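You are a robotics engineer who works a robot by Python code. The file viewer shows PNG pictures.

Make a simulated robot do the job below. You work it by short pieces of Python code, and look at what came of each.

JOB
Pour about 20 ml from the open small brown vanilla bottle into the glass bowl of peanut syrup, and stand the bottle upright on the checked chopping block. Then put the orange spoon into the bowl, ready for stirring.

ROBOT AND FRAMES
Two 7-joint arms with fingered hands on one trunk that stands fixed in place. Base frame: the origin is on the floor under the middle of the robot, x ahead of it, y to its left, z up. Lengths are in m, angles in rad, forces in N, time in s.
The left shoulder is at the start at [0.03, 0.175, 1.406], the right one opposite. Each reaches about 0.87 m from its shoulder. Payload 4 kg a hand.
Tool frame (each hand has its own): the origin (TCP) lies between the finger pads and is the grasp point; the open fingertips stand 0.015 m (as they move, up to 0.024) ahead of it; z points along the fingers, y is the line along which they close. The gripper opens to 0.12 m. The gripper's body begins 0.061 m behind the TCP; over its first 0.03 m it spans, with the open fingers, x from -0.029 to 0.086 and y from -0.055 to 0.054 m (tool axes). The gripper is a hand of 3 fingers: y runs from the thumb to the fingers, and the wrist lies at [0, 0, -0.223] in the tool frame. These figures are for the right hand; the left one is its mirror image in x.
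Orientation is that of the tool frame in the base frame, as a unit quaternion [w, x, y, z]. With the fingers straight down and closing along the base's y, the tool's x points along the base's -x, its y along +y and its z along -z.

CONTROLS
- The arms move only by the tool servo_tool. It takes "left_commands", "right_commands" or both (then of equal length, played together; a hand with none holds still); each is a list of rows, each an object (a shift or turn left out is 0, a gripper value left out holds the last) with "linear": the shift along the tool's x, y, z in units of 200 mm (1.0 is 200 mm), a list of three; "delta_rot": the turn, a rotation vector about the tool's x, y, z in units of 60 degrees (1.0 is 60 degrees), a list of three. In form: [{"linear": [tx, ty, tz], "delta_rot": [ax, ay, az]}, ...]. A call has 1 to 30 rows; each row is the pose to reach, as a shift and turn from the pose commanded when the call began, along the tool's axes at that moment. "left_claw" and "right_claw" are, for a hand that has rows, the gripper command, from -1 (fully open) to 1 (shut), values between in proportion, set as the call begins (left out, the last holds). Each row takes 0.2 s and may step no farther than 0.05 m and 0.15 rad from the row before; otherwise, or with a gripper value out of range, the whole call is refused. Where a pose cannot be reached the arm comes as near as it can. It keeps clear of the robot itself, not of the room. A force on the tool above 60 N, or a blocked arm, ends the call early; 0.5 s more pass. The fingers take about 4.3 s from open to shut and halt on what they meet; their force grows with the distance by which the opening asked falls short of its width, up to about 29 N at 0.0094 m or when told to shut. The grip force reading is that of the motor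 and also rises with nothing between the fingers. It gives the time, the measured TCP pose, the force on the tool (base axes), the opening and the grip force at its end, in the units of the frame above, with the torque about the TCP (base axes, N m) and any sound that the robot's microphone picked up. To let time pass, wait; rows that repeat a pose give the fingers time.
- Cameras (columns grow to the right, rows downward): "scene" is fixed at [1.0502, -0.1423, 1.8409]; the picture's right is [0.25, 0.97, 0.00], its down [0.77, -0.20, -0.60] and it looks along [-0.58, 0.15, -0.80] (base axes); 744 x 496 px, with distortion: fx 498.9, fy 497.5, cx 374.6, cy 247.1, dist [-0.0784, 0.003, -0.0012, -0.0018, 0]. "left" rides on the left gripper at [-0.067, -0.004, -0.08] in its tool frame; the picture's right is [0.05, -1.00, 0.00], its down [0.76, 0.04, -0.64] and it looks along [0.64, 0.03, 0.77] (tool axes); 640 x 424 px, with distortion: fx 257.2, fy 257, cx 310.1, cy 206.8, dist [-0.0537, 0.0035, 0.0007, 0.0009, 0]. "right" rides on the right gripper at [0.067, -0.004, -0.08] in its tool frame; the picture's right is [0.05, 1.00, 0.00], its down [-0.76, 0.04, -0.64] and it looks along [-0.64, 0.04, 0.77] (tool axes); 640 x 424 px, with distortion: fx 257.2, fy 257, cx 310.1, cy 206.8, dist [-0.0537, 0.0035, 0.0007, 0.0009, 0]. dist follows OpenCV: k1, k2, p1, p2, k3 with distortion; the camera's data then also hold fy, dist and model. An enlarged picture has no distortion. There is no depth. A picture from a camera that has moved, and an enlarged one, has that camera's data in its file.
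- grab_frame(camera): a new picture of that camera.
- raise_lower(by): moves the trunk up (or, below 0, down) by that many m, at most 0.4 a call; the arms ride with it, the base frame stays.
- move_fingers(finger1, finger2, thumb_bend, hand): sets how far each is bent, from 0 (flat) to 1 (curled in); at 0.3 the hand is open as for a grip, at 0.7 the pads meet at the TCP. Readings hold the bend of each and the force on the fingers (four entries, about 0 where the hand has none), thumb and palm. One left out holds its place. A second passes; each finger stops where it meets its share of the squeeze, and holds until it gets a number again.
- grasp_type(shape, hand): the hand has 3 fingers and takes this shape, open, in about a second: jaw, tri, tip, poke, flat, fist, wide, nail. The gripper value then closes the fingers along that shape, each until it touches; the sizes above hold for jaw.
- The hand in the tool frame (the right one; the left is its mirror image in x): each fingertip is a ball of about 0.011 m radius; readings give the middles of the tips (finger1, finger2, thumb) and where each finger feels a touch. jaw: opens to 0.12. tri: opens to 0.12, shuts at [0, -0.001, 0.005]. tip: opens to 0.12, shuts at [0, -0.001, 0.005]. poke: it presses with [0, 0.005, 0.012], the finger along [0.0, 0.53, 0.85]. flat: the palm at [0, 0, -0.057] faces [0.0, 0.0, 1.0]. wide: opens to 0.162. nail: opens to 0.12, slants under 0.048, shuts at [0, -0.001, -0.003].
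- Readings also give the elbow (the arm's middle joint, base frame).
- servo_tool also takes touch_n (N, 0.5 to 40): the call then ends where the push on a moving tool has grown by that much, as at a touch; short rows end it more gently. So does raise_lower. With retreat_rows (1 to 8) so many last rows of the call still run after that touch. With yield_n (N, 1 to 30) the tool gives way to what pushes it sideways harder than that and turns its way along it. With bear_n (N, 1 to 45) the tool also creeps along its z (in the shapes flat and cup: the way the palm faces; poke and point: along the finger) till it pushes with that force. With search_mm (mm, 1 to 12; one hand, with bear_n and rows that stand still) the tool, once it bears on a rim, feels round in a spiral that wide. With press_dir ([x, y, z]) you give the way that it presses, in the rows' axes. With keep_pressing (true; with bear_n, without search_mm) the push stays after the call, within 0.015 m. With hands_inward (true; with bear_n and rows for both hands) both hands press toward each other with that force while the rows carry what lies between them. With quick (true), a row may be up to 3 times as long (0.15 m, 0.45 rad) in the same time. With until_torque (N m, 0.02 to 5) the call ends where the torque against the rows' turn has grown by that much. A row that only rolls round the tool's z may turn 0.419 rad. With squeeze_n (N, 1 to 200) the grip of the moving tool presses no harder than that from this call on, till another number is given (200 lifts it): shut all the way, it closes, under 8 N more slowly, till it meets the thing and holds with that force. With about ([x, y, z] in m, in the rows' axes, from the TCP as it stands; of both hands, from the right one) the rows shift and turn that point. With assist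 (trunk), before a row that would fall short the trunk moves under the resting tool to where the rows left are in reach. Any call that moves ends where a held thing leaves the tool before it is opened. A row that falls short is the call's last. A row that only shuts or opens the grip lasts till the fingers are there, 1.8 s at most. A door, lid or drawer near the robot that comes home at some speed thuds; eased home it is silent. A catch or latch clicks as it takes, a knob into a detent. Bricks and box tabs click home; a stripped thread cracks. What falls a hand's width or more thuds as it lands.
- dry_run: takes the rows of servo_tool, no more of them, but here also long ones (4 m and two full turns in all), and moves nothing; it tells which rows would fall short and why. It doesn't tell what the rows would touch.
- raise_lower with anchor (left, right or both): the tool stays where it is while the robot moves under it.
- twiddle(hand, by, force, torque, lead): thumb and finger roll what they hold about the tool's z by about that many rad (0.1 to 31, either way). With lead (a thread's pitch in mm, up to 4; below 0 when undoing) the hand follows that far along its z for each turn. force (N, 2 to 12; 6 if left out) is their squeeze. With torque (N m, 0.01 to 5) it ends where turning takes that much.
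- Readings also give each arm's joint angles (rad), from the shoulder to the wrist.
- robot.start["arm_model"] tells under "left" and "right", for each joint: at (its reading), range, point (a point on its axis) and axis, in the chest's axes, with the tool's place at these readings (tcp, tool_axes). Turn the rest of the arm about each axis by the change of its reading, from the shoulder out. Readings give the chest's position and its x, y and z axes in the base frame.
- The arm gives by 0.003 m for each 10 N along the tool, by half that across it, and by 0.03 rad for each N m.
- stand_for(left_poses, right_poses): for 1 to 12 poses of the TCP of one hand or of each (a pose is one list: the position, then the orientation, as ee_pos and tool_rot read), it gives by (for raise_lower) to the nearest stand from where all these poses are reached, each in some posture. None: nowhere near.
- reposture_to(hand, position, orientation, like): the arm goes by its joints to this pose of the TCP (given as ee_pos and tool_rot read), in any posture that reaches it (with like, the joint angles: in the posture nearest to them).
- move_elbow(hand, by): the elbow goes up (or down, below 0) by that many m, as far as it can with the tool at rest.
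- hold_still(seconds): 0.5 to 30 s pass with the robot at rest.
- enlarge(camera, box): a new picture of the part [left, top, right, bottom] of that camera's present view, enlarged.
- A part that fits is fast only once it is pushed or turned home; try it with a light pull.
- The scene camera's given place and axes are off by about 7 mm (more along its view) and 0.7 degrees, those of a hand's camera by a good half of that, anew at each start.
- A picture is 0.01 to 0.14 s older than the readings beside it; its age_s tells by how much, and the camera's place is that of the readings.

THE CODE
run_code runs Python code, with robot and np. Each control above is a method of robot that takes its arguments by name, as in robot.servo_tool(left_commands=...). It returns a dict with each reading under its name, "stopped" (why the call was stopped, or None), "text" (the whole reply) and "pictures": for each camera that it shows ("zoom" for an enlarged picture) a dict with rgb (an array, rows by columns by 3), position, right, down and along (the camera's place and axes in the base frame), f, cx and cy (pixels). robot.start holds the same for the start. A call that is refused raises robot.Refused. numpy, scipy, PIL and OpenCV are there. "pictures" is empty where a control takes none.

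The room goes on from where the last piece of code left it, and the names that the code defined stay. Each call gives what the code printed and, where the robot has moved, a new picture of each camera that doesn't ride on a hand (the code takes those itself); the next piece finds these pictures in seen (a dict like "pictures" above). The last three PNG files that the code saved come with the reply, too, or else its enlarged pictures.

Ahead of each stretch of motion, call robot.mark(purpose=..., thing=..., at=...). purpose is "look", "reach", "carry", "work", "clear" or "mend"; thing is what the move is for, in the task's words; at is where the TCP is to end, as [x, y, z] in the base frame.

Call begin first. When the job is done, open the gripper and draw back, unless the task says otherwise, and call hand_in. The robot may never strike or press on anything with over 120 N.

Request:
begin()

```text
The code runs in /workdir/runs/start0.
time_s: 0.0
left_ee_pos: [0.3924, 0.1755, 1.0822]
left_tool_rot: [0.0, 0.0, 1.0, 0.0]
left_force: [-0.9, -0.5, -0.2]
left_wrist_torque: [-0.01, -0.02, 0.01]
left_opening: 0.1199
left_grasp_force: 0.0
left_shape: jaw
left_bend: [0.3, 0.3, 0.3]
left_finger forces: [0.1, 0.1, 0.0, 0.1, 0.0, 0.0]
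left_fingertips: [[-0.0149, 0.071, 0.0046], [0.0149, 0.0709, 0.0048], [-0.0005, -0.073, 0.0024]]
left_joint angles: [-0.255, 0.88, -0.405, 2.124, -0.232, 0.18, 1.787]
left_elbow: [0.304, 0.1857, 1.6013]
right_ee_pos: [0.2889, -0.1751, 1.2107]
right_tool_rot: [0.001, 0.0, 1.0, 0.0]
right_force: [0.4, -0.1, 0.0]
right_wrist_torque: [-0.03, -0.01, 0.0]
right_opening: 0.1199
right_grasp_force: 0.0
right_shape: jaw
right_bend: [0.3, 0.3, 0.3]
right_finger forces: [0.0, 0.0, 0.0, 0.0, 0.0, 0.0]
right_fingertips: [[0.0155, 0.0708, 0.0056], [-0.0154, 0.0697, 0.005], [0.0003, -0.0727, 0.0028]]
right_joint angles: [-0.044, 0.295, -0.005, 2.541, -0.857, 0.468, -0.731]
right_elbow: [0.16, -0.2742, 1.6948]
trunk travel left (down, up): [-0.468, 0.072]
chest position: [0.0005, -0.0013, 1.4063]
chest axes: [[1.0, 0.0, -0.0003], [0.0, 1.0, 0.0], [0.0003, 0.0, 1.0]]
at 0 s; pictures: scene
```

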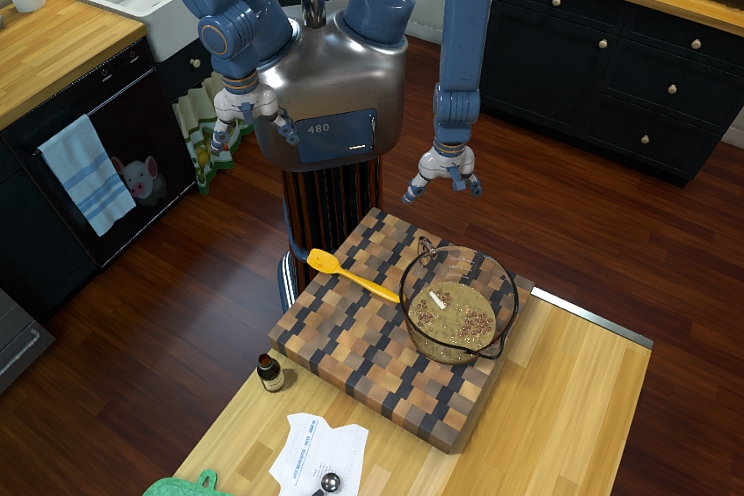

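```python
from PIL import Image
import json
print(robot.start.keys())
print(robot.start['arm_model'])
def save(p,name):
    Image.fromarray(p['rgb']).save(name)
P={}
for c in ['scene','left','right']:
    r=robot.grab_frame(camera=c)
    p=r['pictures'][c]; P[c]=p
    print(c,{k:v for k,v in p.items() if k!='rgb'})
save(P['left'],'left0.png');save(P['right'],'right0.png')
r=robot.enlarge(camera='scene',box=[230,190,560,410]); z=r['pictures']['zoom']; save(z,'z0.png'); print({k:v for k,v in z.items() if k!='rgb'}, z['rgb'].shape)
```

```text
dict_keys(['stopped', 'text', 'time_s', 'left_ee_pos', 'left_tool_rot', 'left_force', 'left_wrist_torque', 'left_opening', 'left_grasp_force', 'left_shape', 'left_bend', 'left_finger forces', 'left_fingertips', 'left_joint angles', 'left_elbow', 'right_ee_pos', 'right_tool_rot', 'right_force', 'right_wrist_torque', 'right_opening', 'right_grasp_force', 'right_shape', 'right_bend', 'right_finger forces', 'right_fingertips', 'right_joint angles', 'right_elbow', 'trunk travel left (down, up)', 'chest position', 'chest axes', 'pictures', 'arm_model'])
{'left': {'at': [-0.25482, 0.88017, -0.40544, 2.12441, -0.23161, 0.17925, 1.78722], 'range': [[-2.25147, 2.25147], [-1.46608, 2.05949], [-2.56563, 2.56563], [0.03491, 2.56563], [-2.86234, 2.86234], [-2.00713, 2.00713], [-3.00197, 3.00197]], 'point': [[0.0296, 0.1201, -0.1501], [0.0295, 0.175, 0.0002], [0.104, 0.1786, 0.0666], [0.3017, 0.1861, 0.1948], [0.3543, 0.183, 0.1043], [0.3907, 0.175, -0.1012], [0.3908, 0.175, -0.1712]], 'axis': [[-0.0003, 0.3429, 0.9394], [0.2522, 0.909, -0.3317], [-0.7458, -0.0359, -0.6652], [-0.0115, 0.9991, -0.041], [-0.1745, 0.0384, 0.9839], [0.2148, 0.9767, 0.0], [-0.0003, 0.0, 1.0]], 'slides': [False, False, False, False, False, False, False], 'tcp': [0.3908,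 0.175, -0.3238], 'tool_axes': [[-1.0, 0.0, -0.0003], [0.0, 1.0, 0.0], [0.0003, 0.0, -1.0]]}, 'right': {'at': [-0.04276, 0.29444, -0.00576, 2.5405, -0.85678, 0.46845, -0.73164], 'range': [[-2.25147, 2.25147], [-1.46608, 2.05949], [-2.56563, 2.56563], [0.03491, 2.56563], [-2.86234, 2.86234], [-2.00713, 2.00713], [-3.00197, 3.00197]], 'point': [[0.0296, -0.1201, -0.1501], [0.0295, -0.175, 0.0002], [0.0584, -0.2066, 0.0904], [0.1604, -0.2756, 0.2915], [0.2243, -0.245, 0.2144], [0.2874, -0.1748, 0.028], [0.2875, -0.1748, -0.042]], 'axis': [[0.0003, 0.3429, -0.9394], [-0.0429, 0.9385, 0.3426], [0.2897, -0.3165, 0.9033], [-0.0375, 0.9393, 0.3411], [0.302, 0.336, -0.8921], [-0.7445, 0.6677, -0.0005], [0.0006, -0.0001, -1.0]], 'slides': [False, False, False, False, False, False, False], 'tcp': [0.2875, -0.1749, -0.1945], 'tool_axes': [[-1.0, -0.0005, -0.0006], [-0.0005, 1.0, -0.0001], [0.0006, -0.0001, -1.0]]}}
scene {'position': array([ 1.0502, -0.1423,  1.8409]), 'right': array([0.2545, 0.9671, 0.    ]), 'down': array([ 0.7708, -0.2028, -0.6039]), 'along': array([-0.584 ,  0.1537, -0.7971]), 'f': 498.9, 'cx': 374.6, 'cy': 247.1, 'fy': 497.5, 'dist': array([-0.0784,  0.003 , -0.0012, -0.0018,  0.    ]), 'model': 'radial', 'age_s': 0.098}
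left {'position': array([0.4583, 0.1714, 1.1611]), 'right': array([-0.0548, -0.9985, -0.    ]), 'down': array([-0.7633,  0.0419,  0.6447]), 'along': array([-0.6437,  0.0354, -0.7644]), 'f': 257.2, 'cx': 310.1, 'cy': 206.8, 'fy': 257.0, 'dist': array([-0.0537,  0.0035,  0.0007,  0.0009,  0.    ]), 'model': 'radial', 'age_s': 0.043}
right {'position': array([ 0.2202, -0.1788,  1.2909]), 'right': array([-5.530e-02,  9.985e-01, -4.000e-04]), 'down': array([0.7637, 0.0426, 0.6442]), 'along': array([ 0.6432,  0.0353, -0.7649]), 'f': 257.2, 'cx': 310.1, 'cy': 206.8, 'fy': 257.0, 'dist': array([-0.0537,  0.0035,  0.0007,  0.0009,  0.    ]), 'model': 'radial', 'age_s': 0.042}
{'position': array([ 1.0502, -0.1423,  1.8409]), 'right': array([0.2545, 0.9671, 0.    ]), 'down': array([ 0.7708, -0.2028, -0.6039]), 'along': array([-0.584 ,  0.1537, -0.7971]), 'f': 1103.0, 'cx': 324.1, 'cy': 129.3, 'age_s': 0.098} (500, 744, 3)
at 0 s; pictures: left0.png, right0.png, z0.png
```

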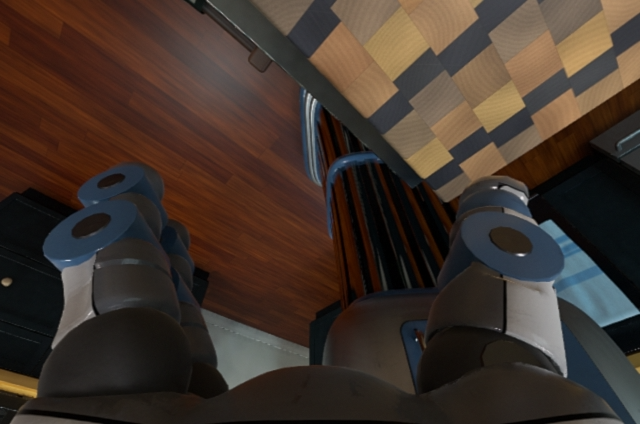

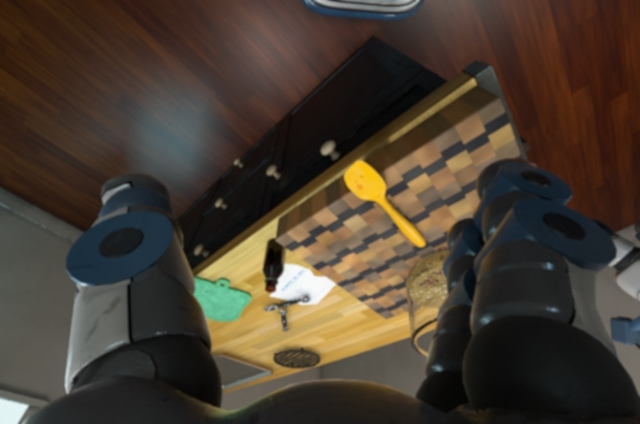

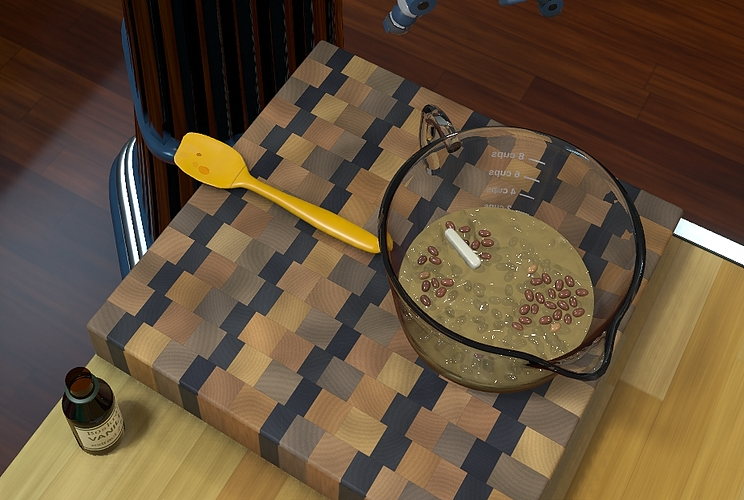

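```python
def zoom(cam,box,name):
    r=robot.enlarge(camera=cam,box=box); z=r['pictures']['zoom']; save(z,name); print(name,{k:v for k,v in z.items() if k in('f','cx','cy')}, z['rgb'].shape); return z
Zb=zoom('scene',[225,340,315,400],'zb.png')
Zrb=zoom('right',[220,228,330,301],'zrb.png')
Zs=zoom('scene',[295,235,415,315],'zs.png')
```

```text
zb.png {'f': 4014.4, 'cx': 1222.3, 'cy': -752.6} (500, 744, 3)
zrb.png {'f': 1462.2, 'cx': 523.0, 'cy': -120.9} (422, 640, 3)
zs.png {'f': 3085.3, 'cx': 493.5, 'cy': 76.2} (500, 744, 3)
at 0 s; pictures: zb.png, zrb.png, zs.png
```

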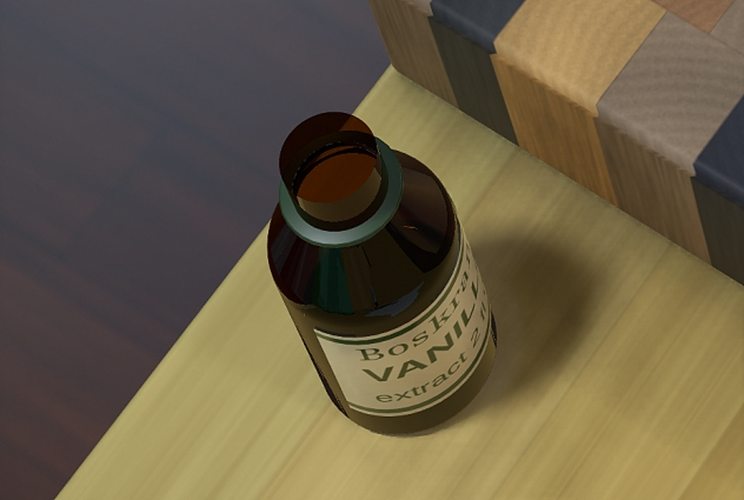

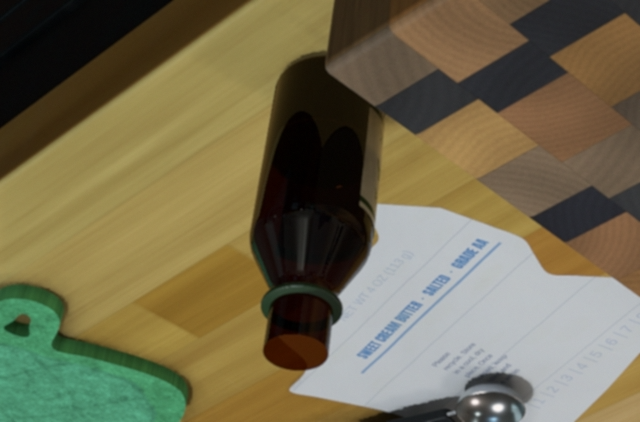

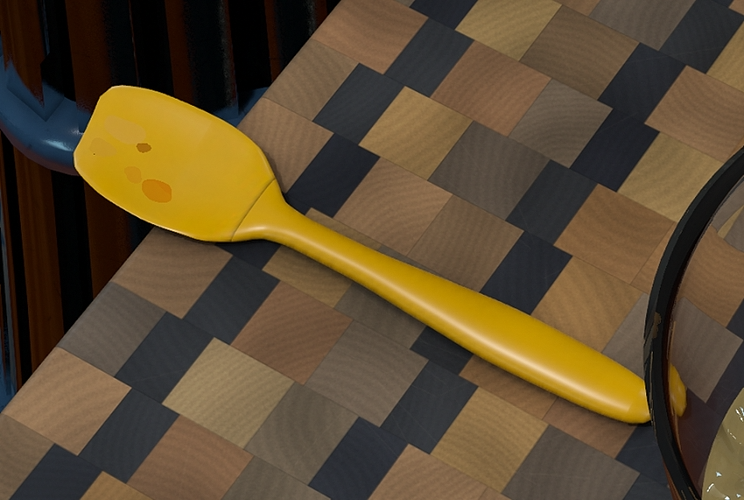

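```python
Zrs=zoom('right',[320,145,480,255],'zrs.png')
Zbowl=zoom('scene',[375,230,555,370],'zbowl.png')
Zrbowl=zoom('right',[340,230,520,370],'zrbowl.png')
```

```text
zrs.png {'f': 962.1, 'cx': -24.6, 'cy': 237.7} (422, 640, 3)
zbowl.png {'f': 1746.9, 'cx': 49.4, 'cy': 60.5} (500, 744, 3)
zrbowl.png {'f': 726.0, 'cx': -35.9, 'cy': -65.7} (422, 640, 3)
at 0 s; pictures: zrs.png, zbowl.png, zrbowl.png
```

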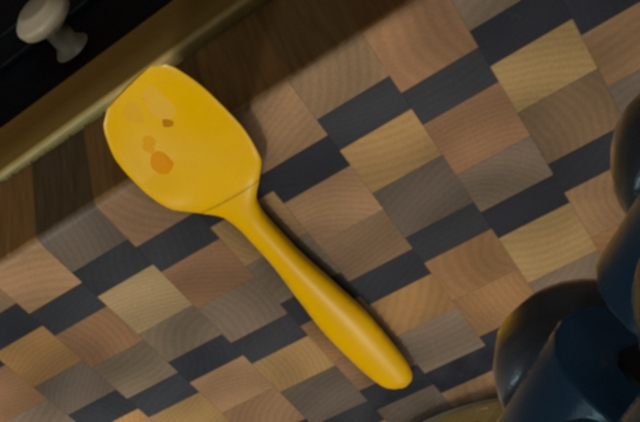

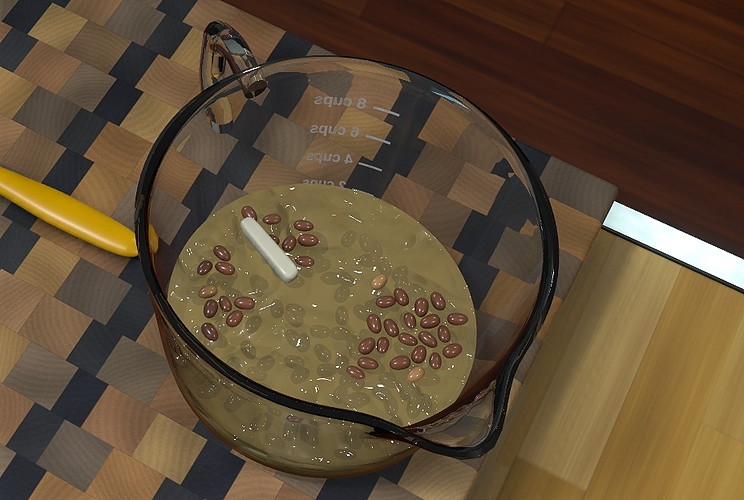

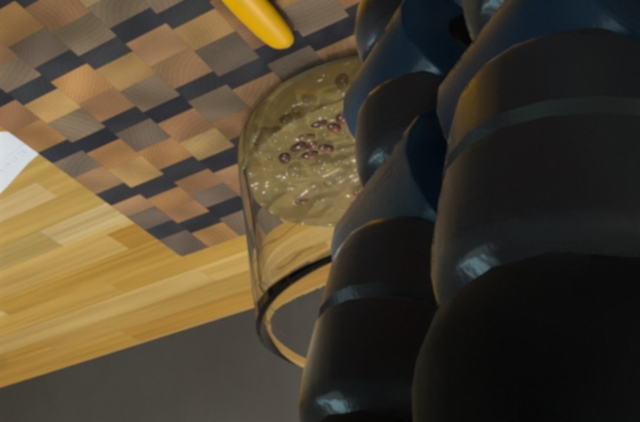

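```python
import cv2
from scipy.spatial.transform import Rotation as Rot
def ray(p,u,v):
    if 'dist' in p:
        K=np.array([[p['f'],0,p['cx']],[0,p.get('fy',p['f']),p['cy']],[0,0,1]])
        x,y=cv2.undistortPoints(np.array([[[u,v]]],float),K,np.array(p['dist']))[0,0]
    else:
        x=(u-p['cx'])/p['f']; y=(v-p['cy'])/p['f']
    d=x*np.array(p['right'])+y*np.array(p['down'])+np.array(p['along'])
    return np.array(p['position']),d/np.linalg.norm(d)
def proj(p,X):
    X=np.atleast_2d(X)-np.array(p['position'])
    c=np.stack([X@np.array(p['right']),X@np.array(p['down']),X@np.array(p['along'])],1)
    x=c[:,0]/c[:,2];y=c[:,1]/c[:,2]
    if 'dist' in p:
        k1,k2,p1,p2,k3=p['dist'];r2=x*x+y*y;s=1+k1*r2+k2*r2*r2+k3*r2**3
        x,y=x*s+2*p1*x*y+p2*(r2+2*x*x),y*s+p1*(r2+2*y*y)+2*p2*x*y
    return np.stack([p['f']*x+p['cx'],p.get('fy',p['f'])*y+p['cy']],1)
def tri(*rays):
    A=np.zeros((3,3));b=np.zeros(3)
    for o,d in rays:
        M=np.eye(3)-np.outer(d,d);A+=M;b+=M@o
    X=np.linalg.solve(A,b)
    return X,[float(np.linalg.norm(np.cross(X-o,d))) for o,d in rays]
def onz(p,u,v,z):
    o,d=ray(p,u,v);return o+d*(z-o[2])/d[2]
np.set_printoptions(precision=4,suppress=True)
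print('mouth',tri(ray(Zb,328,157),ray(Zrb,295,351)))
print('ring',tri(ray(Zb,341,191),ray(Zrb,302,303)))
print('spot big',tri(ray(Zs,156,190),ray(Zrs,162,162)))
print('spot small',tri(ray(Zs,143,147),ray(Zrs,167,123)))
print('neck a',tri(ray(Zs,276,179),ray(Zrs,258,180)))
print('neck b',tri(ray(Zs,230,241),ray(Zrs,199,213)))
print('end',tri(ray(Zs,683,398),ray(Zrs,403,387)))
print('blk corner',tri(ray(P['scene'],268.5,336),ray(Zrb,326,66)))
print('blk corner near',tri(ray(P['scene'],373,207),ray(P['right'],499,96),ray(P['left'],444,204)))
print('blk corner far',tri(ray(P['scene'],451,447),ray(Zrbowl,182,256)))
```

```text
mouth (array([ 0.6449, -0.2326,  1.028 ]), [0.0034097282717387577, 0.0034097282717387473])
ring (array([ 0.6448, -0.2327,  1.0101]), [0.0036496921358429883, 0.003649692135843004])
spot big (array([ 0.4374, -0.0966,  0.9816]), [0.003328837774063353, 0.0033288377740633766])
spot small (array([ 0.4189, -0.0978,  0.982 ]), [0.0030320269946530446, 0.003032026994653026])
neck a (array([ 0.4436, -0.0566,  0.9822]), [0.002965642568156556, 0.002965642568156581])
neck b (array([ 0.4632, -0.0764,  0.9801]), [0.0034000821721904342, 0.003400082172190426])
end (array([0.5632, 0.0484, 0.9816]), [0.0011218274183742718, 0.0011218274183742987])
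blk corner (array([ 0.5707, -0.2255,  0.9715]), [0.002741490789354868, 0.0027414907893549257])
blk corner near (array([0.2983, 0.0528, 0.9741]), [0.002439177215877536, 0.0020788563769549603, 0.0007176979322431802])
blk corner far (array([0.8579, 0.0484, 0.9731]), [0.006451285590257311, 0.006451285590257332])
at 0 s; pictures: none, as the robot has not moved
```

```python
r=robot.grab_frame(camera='scene'); print(r.keys()); print(r['text'])
def bright(p,name,g=0.45,s=1):
    a=(p['rgb']/255.)**g
    im=Image.fromarray((a*255).astype(np.uint8))
    if s!=1: im=im.resize((int(im.width*s),int(im.height*s)),Image.LANCZOS)
    im.save(name)
Zb2=zoom('scene',[236,350,305,396],'zb2.png')
Zrb2=zoom('right',[228,235,320,296],'zrb2.png')
bright(Zb2,'zb2.png',0.42,1.5);bright(Zrb2,'zrb2.png',0.42,1.7)
```

```text
dict_keys(['stopped', 'text', 'taken', 'pictures'])
taken
zb2.png {'f': 5234.2, 'cx': 1474.3, 'cy': -1088.2} (500, 744, 3)
zrb2.png {'f': 1747.9, 'cx': 568.5, 'cy': -191.6} (422, 640, 3)
at 0 s; pictures: zb2.png, zrb2.png
```

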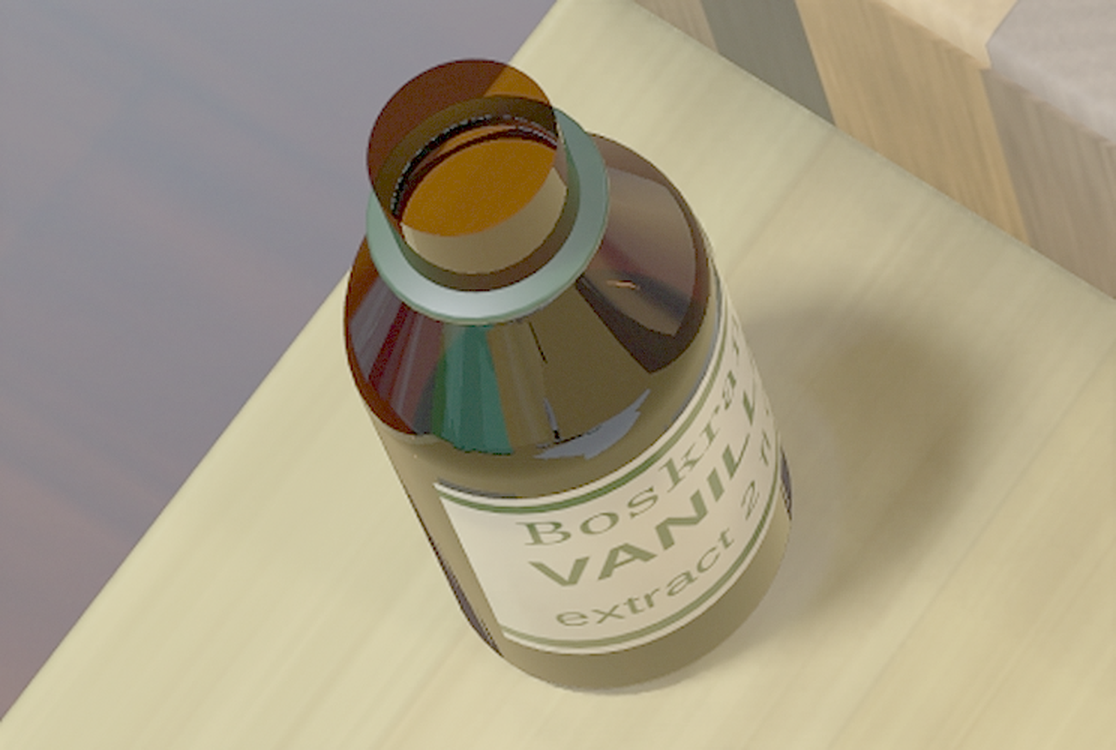

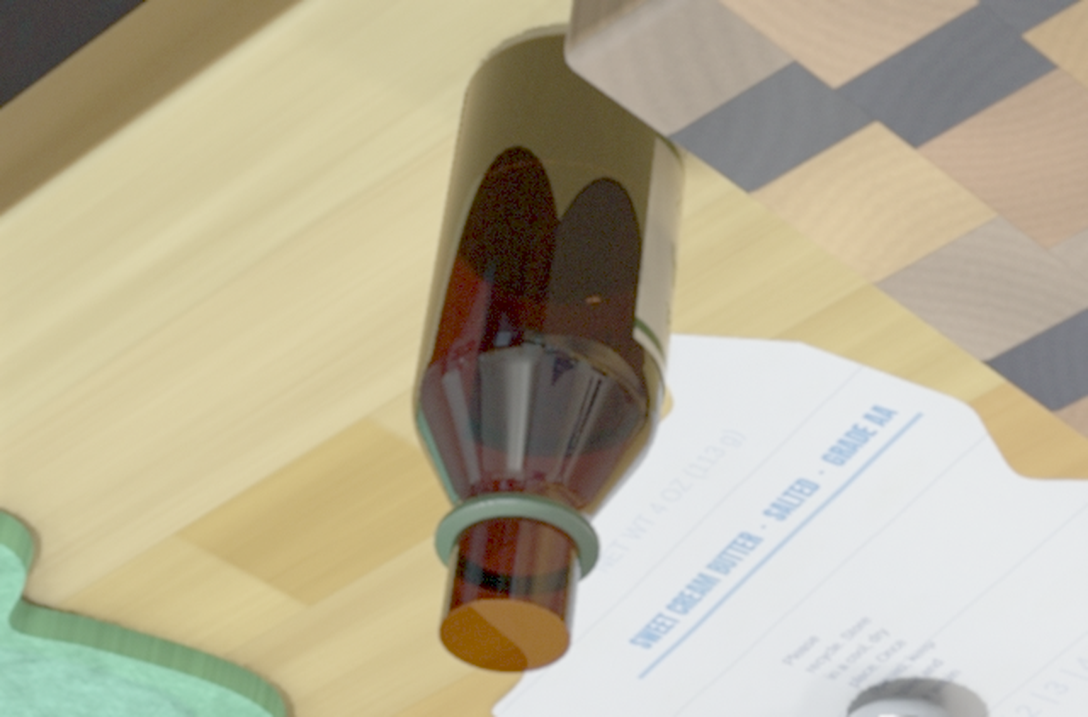

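```python
import time
def avg(cam,box,n=8):
    acc=0
    for i in range(n):
        z=robot.enlarge(camera=cam,box=box)['pictures']['zoom']; acc=acc+z['rgb'].astype(float)
    z=dict(z);z['rgb']=acc/n;return z
t=time.time()
a=robot.enlarge(camera='right',box=[245,236,305,296])['pictures']['zoom'];b=robot.enlarge(camera='right',box=[245,236,305,296])['pictures']['zoom']
print(time.time()-t,np.abs(a['rgb'].astype(float)-b['rgb']).mean(),a['rgb'].shape)
A=avg('right',[245,236,305,296],10)
def stretch(p,name,hi=50,s=2,g=0.7):
    a=np.clip(p['rgb']/hi,0,1)**g
    im=Image.fromarray((a*255).astype(np.uint8))
    im=im.resize((int(im.width*s),int(im.height*s)),Image.LANCZOS); im.save(name)
stretch(A,'A.png',45,2)
print({k:v for k,v in A.items() if k!='rgb'})
```

```text
6.649296283721924 4.551804403633492 (422, 640, 3)
{'position': array([ 0.2202, -0.1788,  1.2909]), 'right': array([-0.0553,  0.9985, -0.0004]), 'down': array([0.7637, 0.0426, 0.6442]), 'along': array([ 0.6432,  0.0353, -0.7649]), 'f': 1783.4, 'cx': 565.7, 'cy': -202.7, 'age_s': 0.042}
at 0 s; pictures: A.png
```

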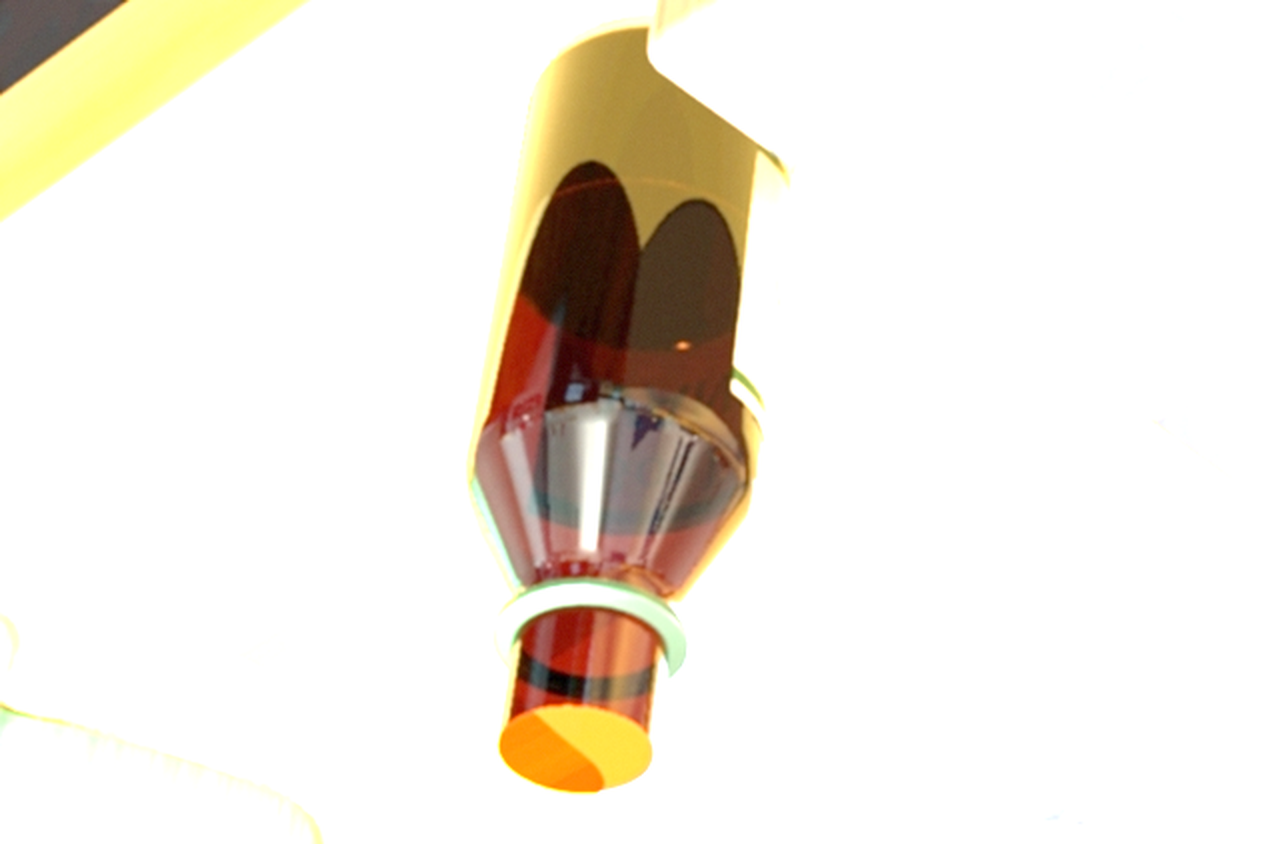

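```python
Z0=zoom('scene',[250,195,550,460],'tmp.png')
ZR=zoom('right',[265,85,525,330],'tmp.png')
def rect(p,z,x0=0.25,x1=0.95,y0=-0.35,y1=0.40,res=0.0007):
    xs=np.arange(x1,x0,-res);ys=np.arange(y1,y0,-res)
    X,Y=np.meshgrid(xs,ys,indexing='ij')
    W=np.stack([X.ravel(),Y.ravel(),np.full(X.size,z)],1)
    uv=proj(p,W).astype(np.float32)
    dd=(W-p['position']); c=dd@p['along']/np.linalg.norm(dd,axis=1)
    uv[c<0.5]=-10
    uv=uv.reshape(X.shape+(2,))
    return cv2.remap(p['rgb'].astype(np.uint8),uv[...,0],uv[...,1],cv2.INTER_LINEAR)
ra=rect(Z0,0.972);rb=rect(ZR,0.972);rc=rect(P['left'],0.972)
Image.fromarray(ra).save('ra.png');Image.fromarray(rb).save('rb.png');Image.fromarray(rc).save('rc.png')
```

```text
tmp.png {'f': 916.0, 'cx': 322.6, 'cy': 96.8} (500, 744, 3)
tmp.png {'f': 421.2, 'cx': 172.3, 'cy': 210.3} (422, 640, 3)
at 0 s; pictures: ra.png, rb.png, rc.png
```

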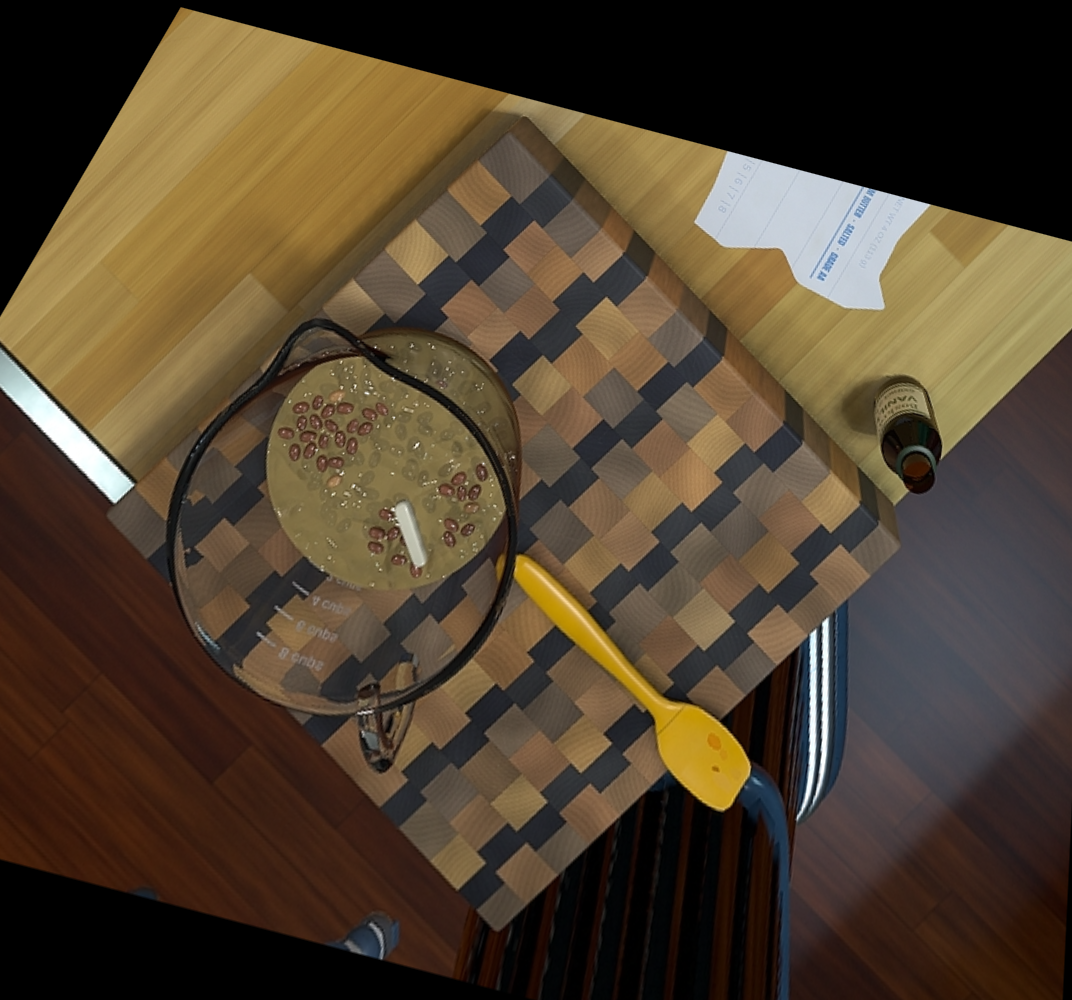

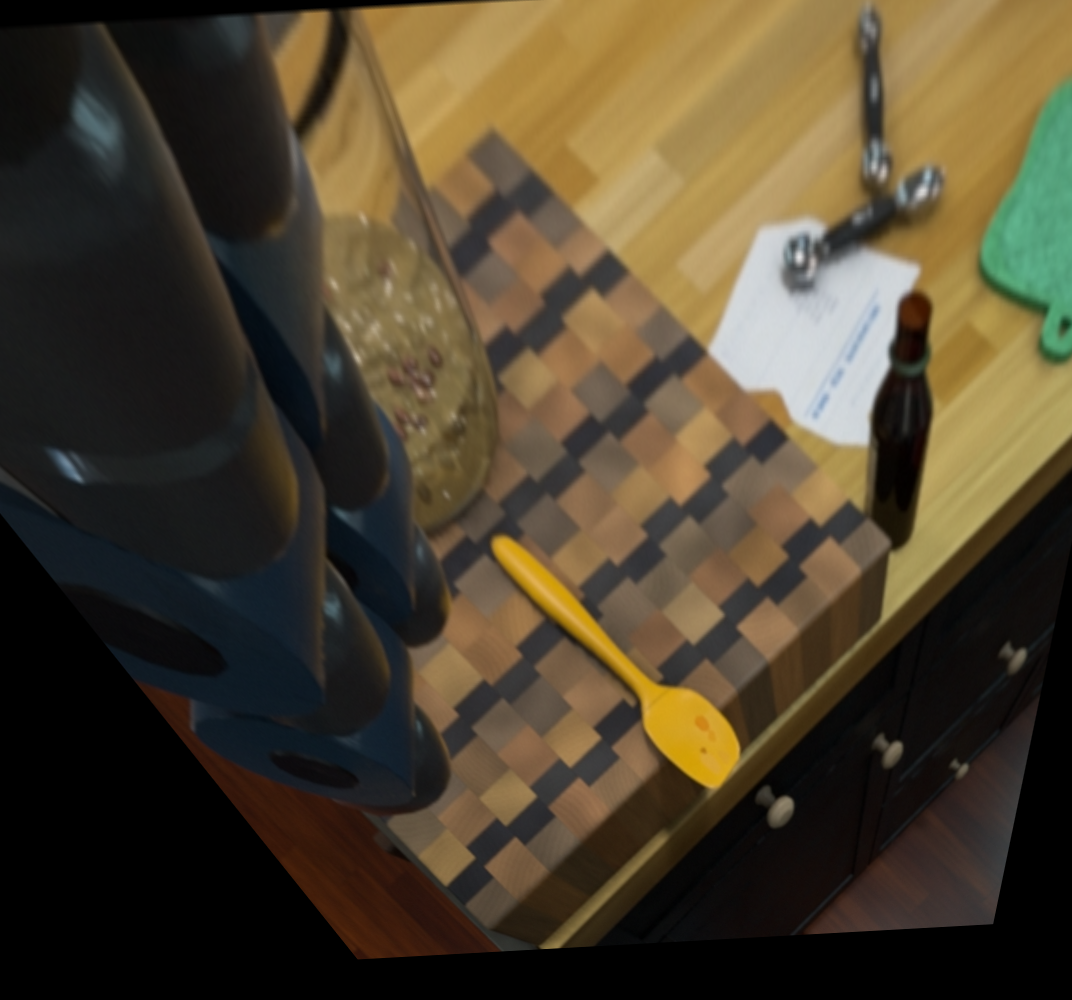

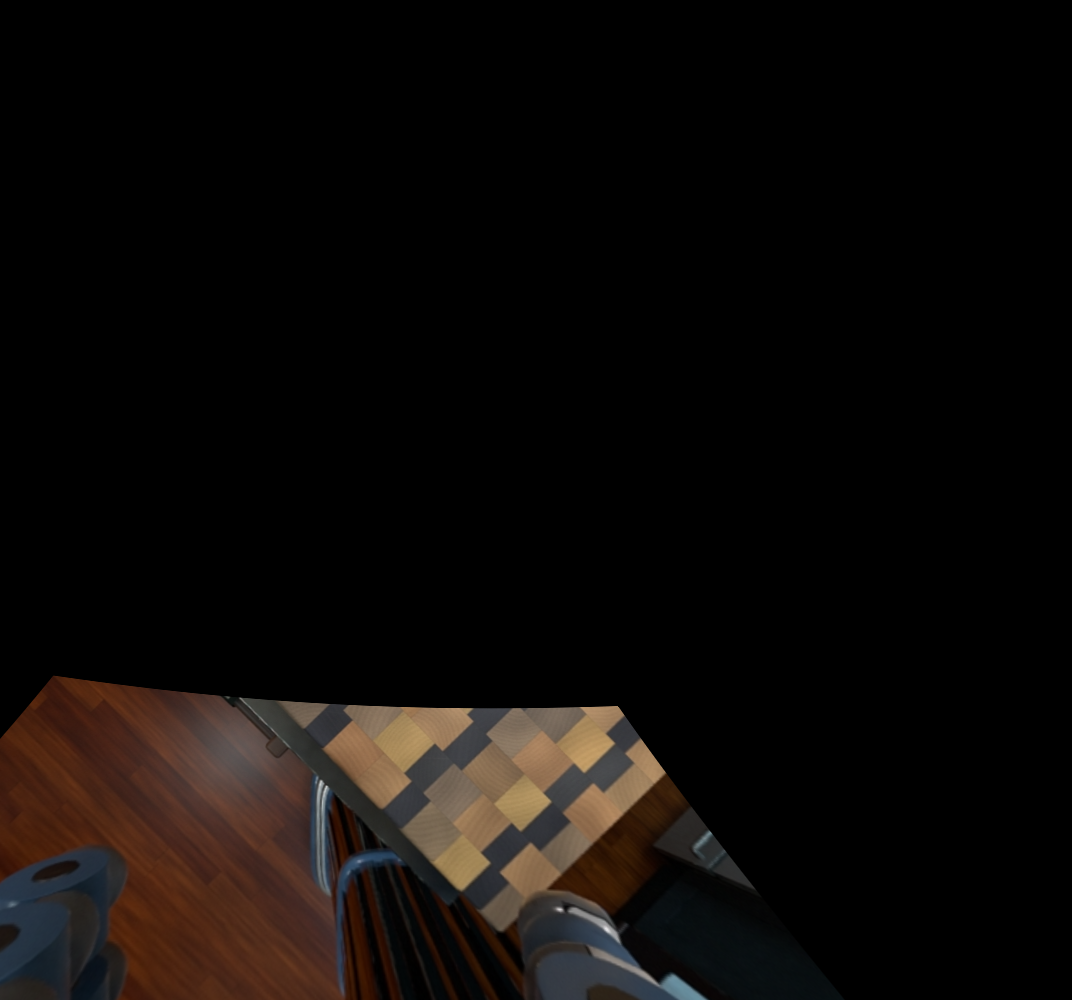

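```python
from scipy.optimize import least_squares
RES=0.0007
def rc2w(r,c,z): return np.array([0.95-r*RES,0.40-c*RES,z])
def matches(pa,pb,z,maskfn=None,srch=36,h=22,thr=0.85):
    ia=rect(pa,z);ib=rect(pb,z)
    ga=cv2.GaussianBlur(cv2.cvtColor(ia,cv2.COLOR_RGB2GRAY),(0,0),1.5);gb=cv2.GaussianBlur(cv2.cvtColor(ib,cv2.COLOR_RGB2GRAY),(0,0),1.2)
    m=np.zeros(ga.shape,np.uint8)
    cv2.fillPoly(m,[np.array([[525,135],[885,540],[500,920],[120,515]])],255)
    cv2.circle(m,(345,520),215,0,-1);cv2.circle(m,(400,450),140,0,-1);cv2.circle(m,(385,720),60,0,-1)
    cv2.line(m,(505,555),(720,780),0,70);cv2.circle(m,(700,750),75,0,-1)
    m=cv2.erode(m,np.ones((2*h-8,2*h-8),np.uint8))
    pts=cv2.goodFeaturesToTrack(ga,300,0.02,16,mask=m)[:,0]
    out=[]
    for c,r in pts.astype(int):
        T=ga[r-h:r+h+1,c-h:c+h+1];S=gb[r-h-srch:r+h+srch+1,c-h-srch:c+h+srch+1]
        if T.min()<3 or S.shape!=(2*(h+srch)+1,)*2: continue
        R=cv2.matchTemplate(S,T,cv2.TM_CCOEFF_NORMED);_,mx,_,(j,i)=cv2.minMaxLoc(R)
        if mx<thr or i in(0,2*srch) or j in (0,2*srch):continue
        di=0.5*(R[i-1,j]-R[i+1,j])/(R[i-1,j]-2*R[i,j]+R[i+1,j]);dj=0.5*(R[i,j-1]-R[i,j+1])/(R[i,j-1]-2*R[i,j]+R[i,j+1])
        out.append((proj(pa,rc2w(r,c,z))[0],proj(pb,rc2w(r+i+di-srch,c+j+dj-srch,z))[0],mx,(r,c,i+di-srch,j+dj-srch)))
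    return out
def corr(p,e):
    q=dict(p);B=np.stack([p['right'],p['down'],p['along']],1)
    q['position']=p['position']+B@e[:3]; B2=B@Rot.from_rotvec(e[3:]).as_matrix()
    q['right'],q['down'],q['along']=B2.T;return q
M1=matches(Z0,ZR,0.972,thr=0.9);M2=matches(Z0,P['left'],0.972,thr=0.9,srch=20)
print(len(M1),len(M2))
PAIRS=[('scene',Z0,'right',ZR,M1),('scene',Z0,'left',P['left'],M2)]
PTS=[[('scene',Zb,328,157),('right',Zrb,295,351)],[('scene',Zs,156,190),('right',Zrs,162,162)],[('scene',Zs,143,147),('right',Zrs,167,123)]]
IDX={'scene':0,'right':6,'left':12}
SIG=np.array([.005,.005,.009]+[.009]*3+([.003,.003,.004]+[.005]*3)*2)
def resid(x):
    res=list(x[:18]/SIG)
    for na,pa,nb,pb,M in PAIRS:
        qa=corr(pa,x[IDX[na]:IDX[na]+6]);qb=corr(pb,x[IDX[nb]:IDX[nb]+6])
        w=1/0.0007*min(1,np.sqrt(15/len(M)))
        for ua,ub,*_ in M:
            res+=list((onz(qa,*ua,x[18])-onz(qb,*ub,x[18]))[:2]*w)
    for obs in PTS:
        X,d=tri(*[ray(corr(p,x[IDX[n]:IDX[n]+6]),u,v) for n,p,u,v in obs]);res+=list(np.array(d)/0.0005)
    return np.array(res)
x0=np.zeros(19);x0[18]=0.972
sol=least_squares(resid,x0,loss='soft_l1');E=sol.x
print(E[:6],E[6:12],E[12:18],E[18]);rr=resid(E);print(np.median(np.abs(rr[18:])),np.abs(rr[18:]).max())
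print(np.sqrt(np.diag(np.linalg.inv(sol.jac.T@sol.jac))))
def C(n,p): return corr(p,E[IDX[n]:IDX[n]+6])
for obs in PTS: print(tri(*[ray(C(n,p),u,v) for n,p,u,v in obs]))
```

```text
76 19
[ 0.0009 -0.0058  0.005  -0.0051  0.0004 -0.0065] [-0.003  -0.0005  0.0015 -0.0002 -0.0028 -0.0014] [-0.0017 -0.0004 -0.0019  0.0022 -0.0022  0.0013] 0.974477000239463
0.10973904626112062 1.2673496051602071
[0.0042 0.005  0.0084 0.0038 0.004  0.0041 0.0035 0.0027 0.003  0.0018
 0.0036 0.0034 0.0031 0.0026 0.0028 0.0048 0.0049 0.0042 0.0035]
(array([ 0.644 , -0.2329,  1.0274]), [0.0002252554252856167, 0.00022525542528556867])
(array([ 0.438 , -0.0976,  0.9802]), [0.00021931350947695263, 0.00021931350947691024])
(array([ 0.4196, -0.0988,  0.9805]), [1.1622068997966181e-05, 1.1622068997884491e-05])
at 0 s; pictures: none, as the robot has not moved
```

```python
from PIL import ImageDraw
th=np.linspace(0,2*np.pi,721)
def circ(c,r,R=np.eye(3)): return np.array(c)+ (np.stack([r*np.cos(th),r*np.sin(th),0*th],1)@R.T)
def dcurve(uv,pts): return np.array([np.min(np.linalg.norm(uv-np.array(q),axis=1)) for q in pts])
def fitcirc(p,pts,z):
    W=np.array([onz(p,u,v,z)[:2] for u,v in pts])
    s=least_squares(lambda x:np.linalg.norm(W-x[:2],axis=1)-x[2],[*W.mean(0),0.02]);return s.x,s.fun
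cs=C('scene',Zb2);cr=C('right',A);cr2=C('right',Zrb2)
ms=np.array([(470,59),(367,160),(450,236),(557,130),(392,97),(535,83),(385,210),(525,203)])/1.5
mr=np.array([(500,745),(652,752),(570,705),(582,792),(520,717),(635,723),(525,777),(635,780)])/2
print(fitcirc(cs,ms,1.0274),fitcirc(cr,mr,1.0274))
bs=np.array([(620,690),(560,682),(700,665),(760,605),(788,540),(510,657)])/1.5
for z in (0.91,0.915,0.92,0.925,0.93): print(z,fitcirc(cs,bs,z)[0])
lq=np.array([(560,191),(600,181),(640,180),(690,185),(720,202),(520,293),(560,326),(620,346),(680,347),(720,338)])/2
for z in (0.95,0.955,0.96,0.965): print('liq',z,fitcirc(cr,lq,z))
cb=C('scene',Zbowl);crb=C('right',Zrbowl)
rim=[(141,215),(160,145),(205,95),(300,60),(400,70),(480,115),(535,190),(550,260),(535,325),(160,300),(210,362),(290,402)]
for z in (1.10,1.11,1.12,1.13,1.14): print('rim',z,fitcirc(cb,rim,z)[0], [np.linalg.norm(onz(crb,u,v,z)[:2]-fitcirc(cb,rim,z)[0][:2]).round(4) for u,v in[(260,322),(272,292),(300,271),(325,260),(275,348),(297,364)]])
```

```text
(array([ 0.644 , -0.2327,  0.0104]), array([ 0.    , -0.0001,  0.0001,  0.0001, -0.0001,  0.    ,  0.0001,
       -0.0002])) (array([ 0.645 , -0.2329,  0.0102]), array([-0.0001, -0.0003,  0.0002,  0.0002, -0.0001,  0.0001, -0.    ,
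        0.    ]))
0.91 [ 0.6419 -0.2327  0.0199]
0.915 [ 0.644  -0.2322  0.0198]
0.92 [ 0.6462 -0.2317  0.0197]
0.925 [ 0.6484 -0.2312  0.0196]
0.93 [ 0.6505 -0.2307  0.0195]
liq 0.95 (array([ 0.6405, -0.2326,  0.0196]), array([ 0.0001, -0.0001, -0.0003,  0.0005, -0.0003,  0.0001, -0.0001,
       -0.0001, -0.0001,  0.0002]))
liq 0.955 (array([ 0.6343, -0.2319,  0.0193]), array([ 0.0001, -0.0001, -0.0003,  0.0005, -0.0003,  0.0001, -0.0001,
       -0.0001, -0.0001,  0.0002]))
liq 0.96 (array([ 0.6281, -0.2311,  0.019 ]), array([ 0.0001, -0.0001, -0.0003,  0.0005, -0.0003,  0.0001, -0.0001,
       -0.0001, -0.0001,  0.0002]))
liq 0.965 (array([ 0.6219, -0.2304,  0.0188]), array([ 0.0001, -0.0001, -0.0003,  0.0005, -0.0003,  0.0001, -0.0001,
       -0.0001, -0.0001,  0.0002]))
rim 1.1 [0.6406 0.118  0.1018] [np.float64(0.1012), np.float64(0.0981), np.float64(0.0947), np.float64(0.0909), np.float64(0.1069), np.float64(0.1164)]
rim 1.11 [0.646  0.1145 0.1004] [np.float64(0.1002), np.float64(0.1086), np.float64(0.1115), np.float64(0.1109), np.float64(0.0924), np.float64(0.0924)]
rim 1.12 [0.6515 0.111  0.099 ] [np.float64(0.1084), np.float64(0.1248), np.float64(0.1318), np.float64(0.1332), np.float64(0.0886), np.float64(0.0771)]
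rim 1.13 [0.6569 0.1076 0.0976] [np.float64(0.1238), np.float64(0.145), np.float64(0.1543), np.float64(0.157), np.float64(0.0966), np.float64(0.0758)]
rim 1.14 [0.6623 0.1041 0.0963] [np.float64(0.1442), np.float64(0.1675), np.float64(0.1782), np.float64(0.1816), np.float64(0.114), np.float64(0.0892)]
at 0 s; pictures: none, as the robot has not moved
```

```python
def overlay(p,curves,name,s=2,g=0.45,hi=255):
    a=np.clip(p['rgb']/hi,0,1)**g
    im=Image.fromarray((a*255).astype(np.uint8));im=im.resize((int(im.width*s),int(im.height*s)),Image.LANCZOS)
    d=ImageDraw.Draw(im)
    for W,col in curves:
        uv=(proj(p,W)+0.5)*s-0.5
        for u,v in uv[::8] if len(uv)>200 else uv: d.ellipse([u-.7,v-.7,u+.7,v+.7],fill=col)
    im.save(name)
BC=np.array([0.6443,-0.2328]);ZC=0.915
prof=[(0,0.0205),(0.071,0.0205),(0.094,0.0104),(0.1125,0.0104)]
cur=[(circ([*BC,ZC+h],r),'cyan') for h,r in prof]+[(circ([*BC,0.9467],0.0198),'lime')]
overlay(cs,cur,'o1.png',1.7);overlay(cr,cur,'o2.png',2)
```

```text
at 0 s; pictures: o1.png, o2.png
```

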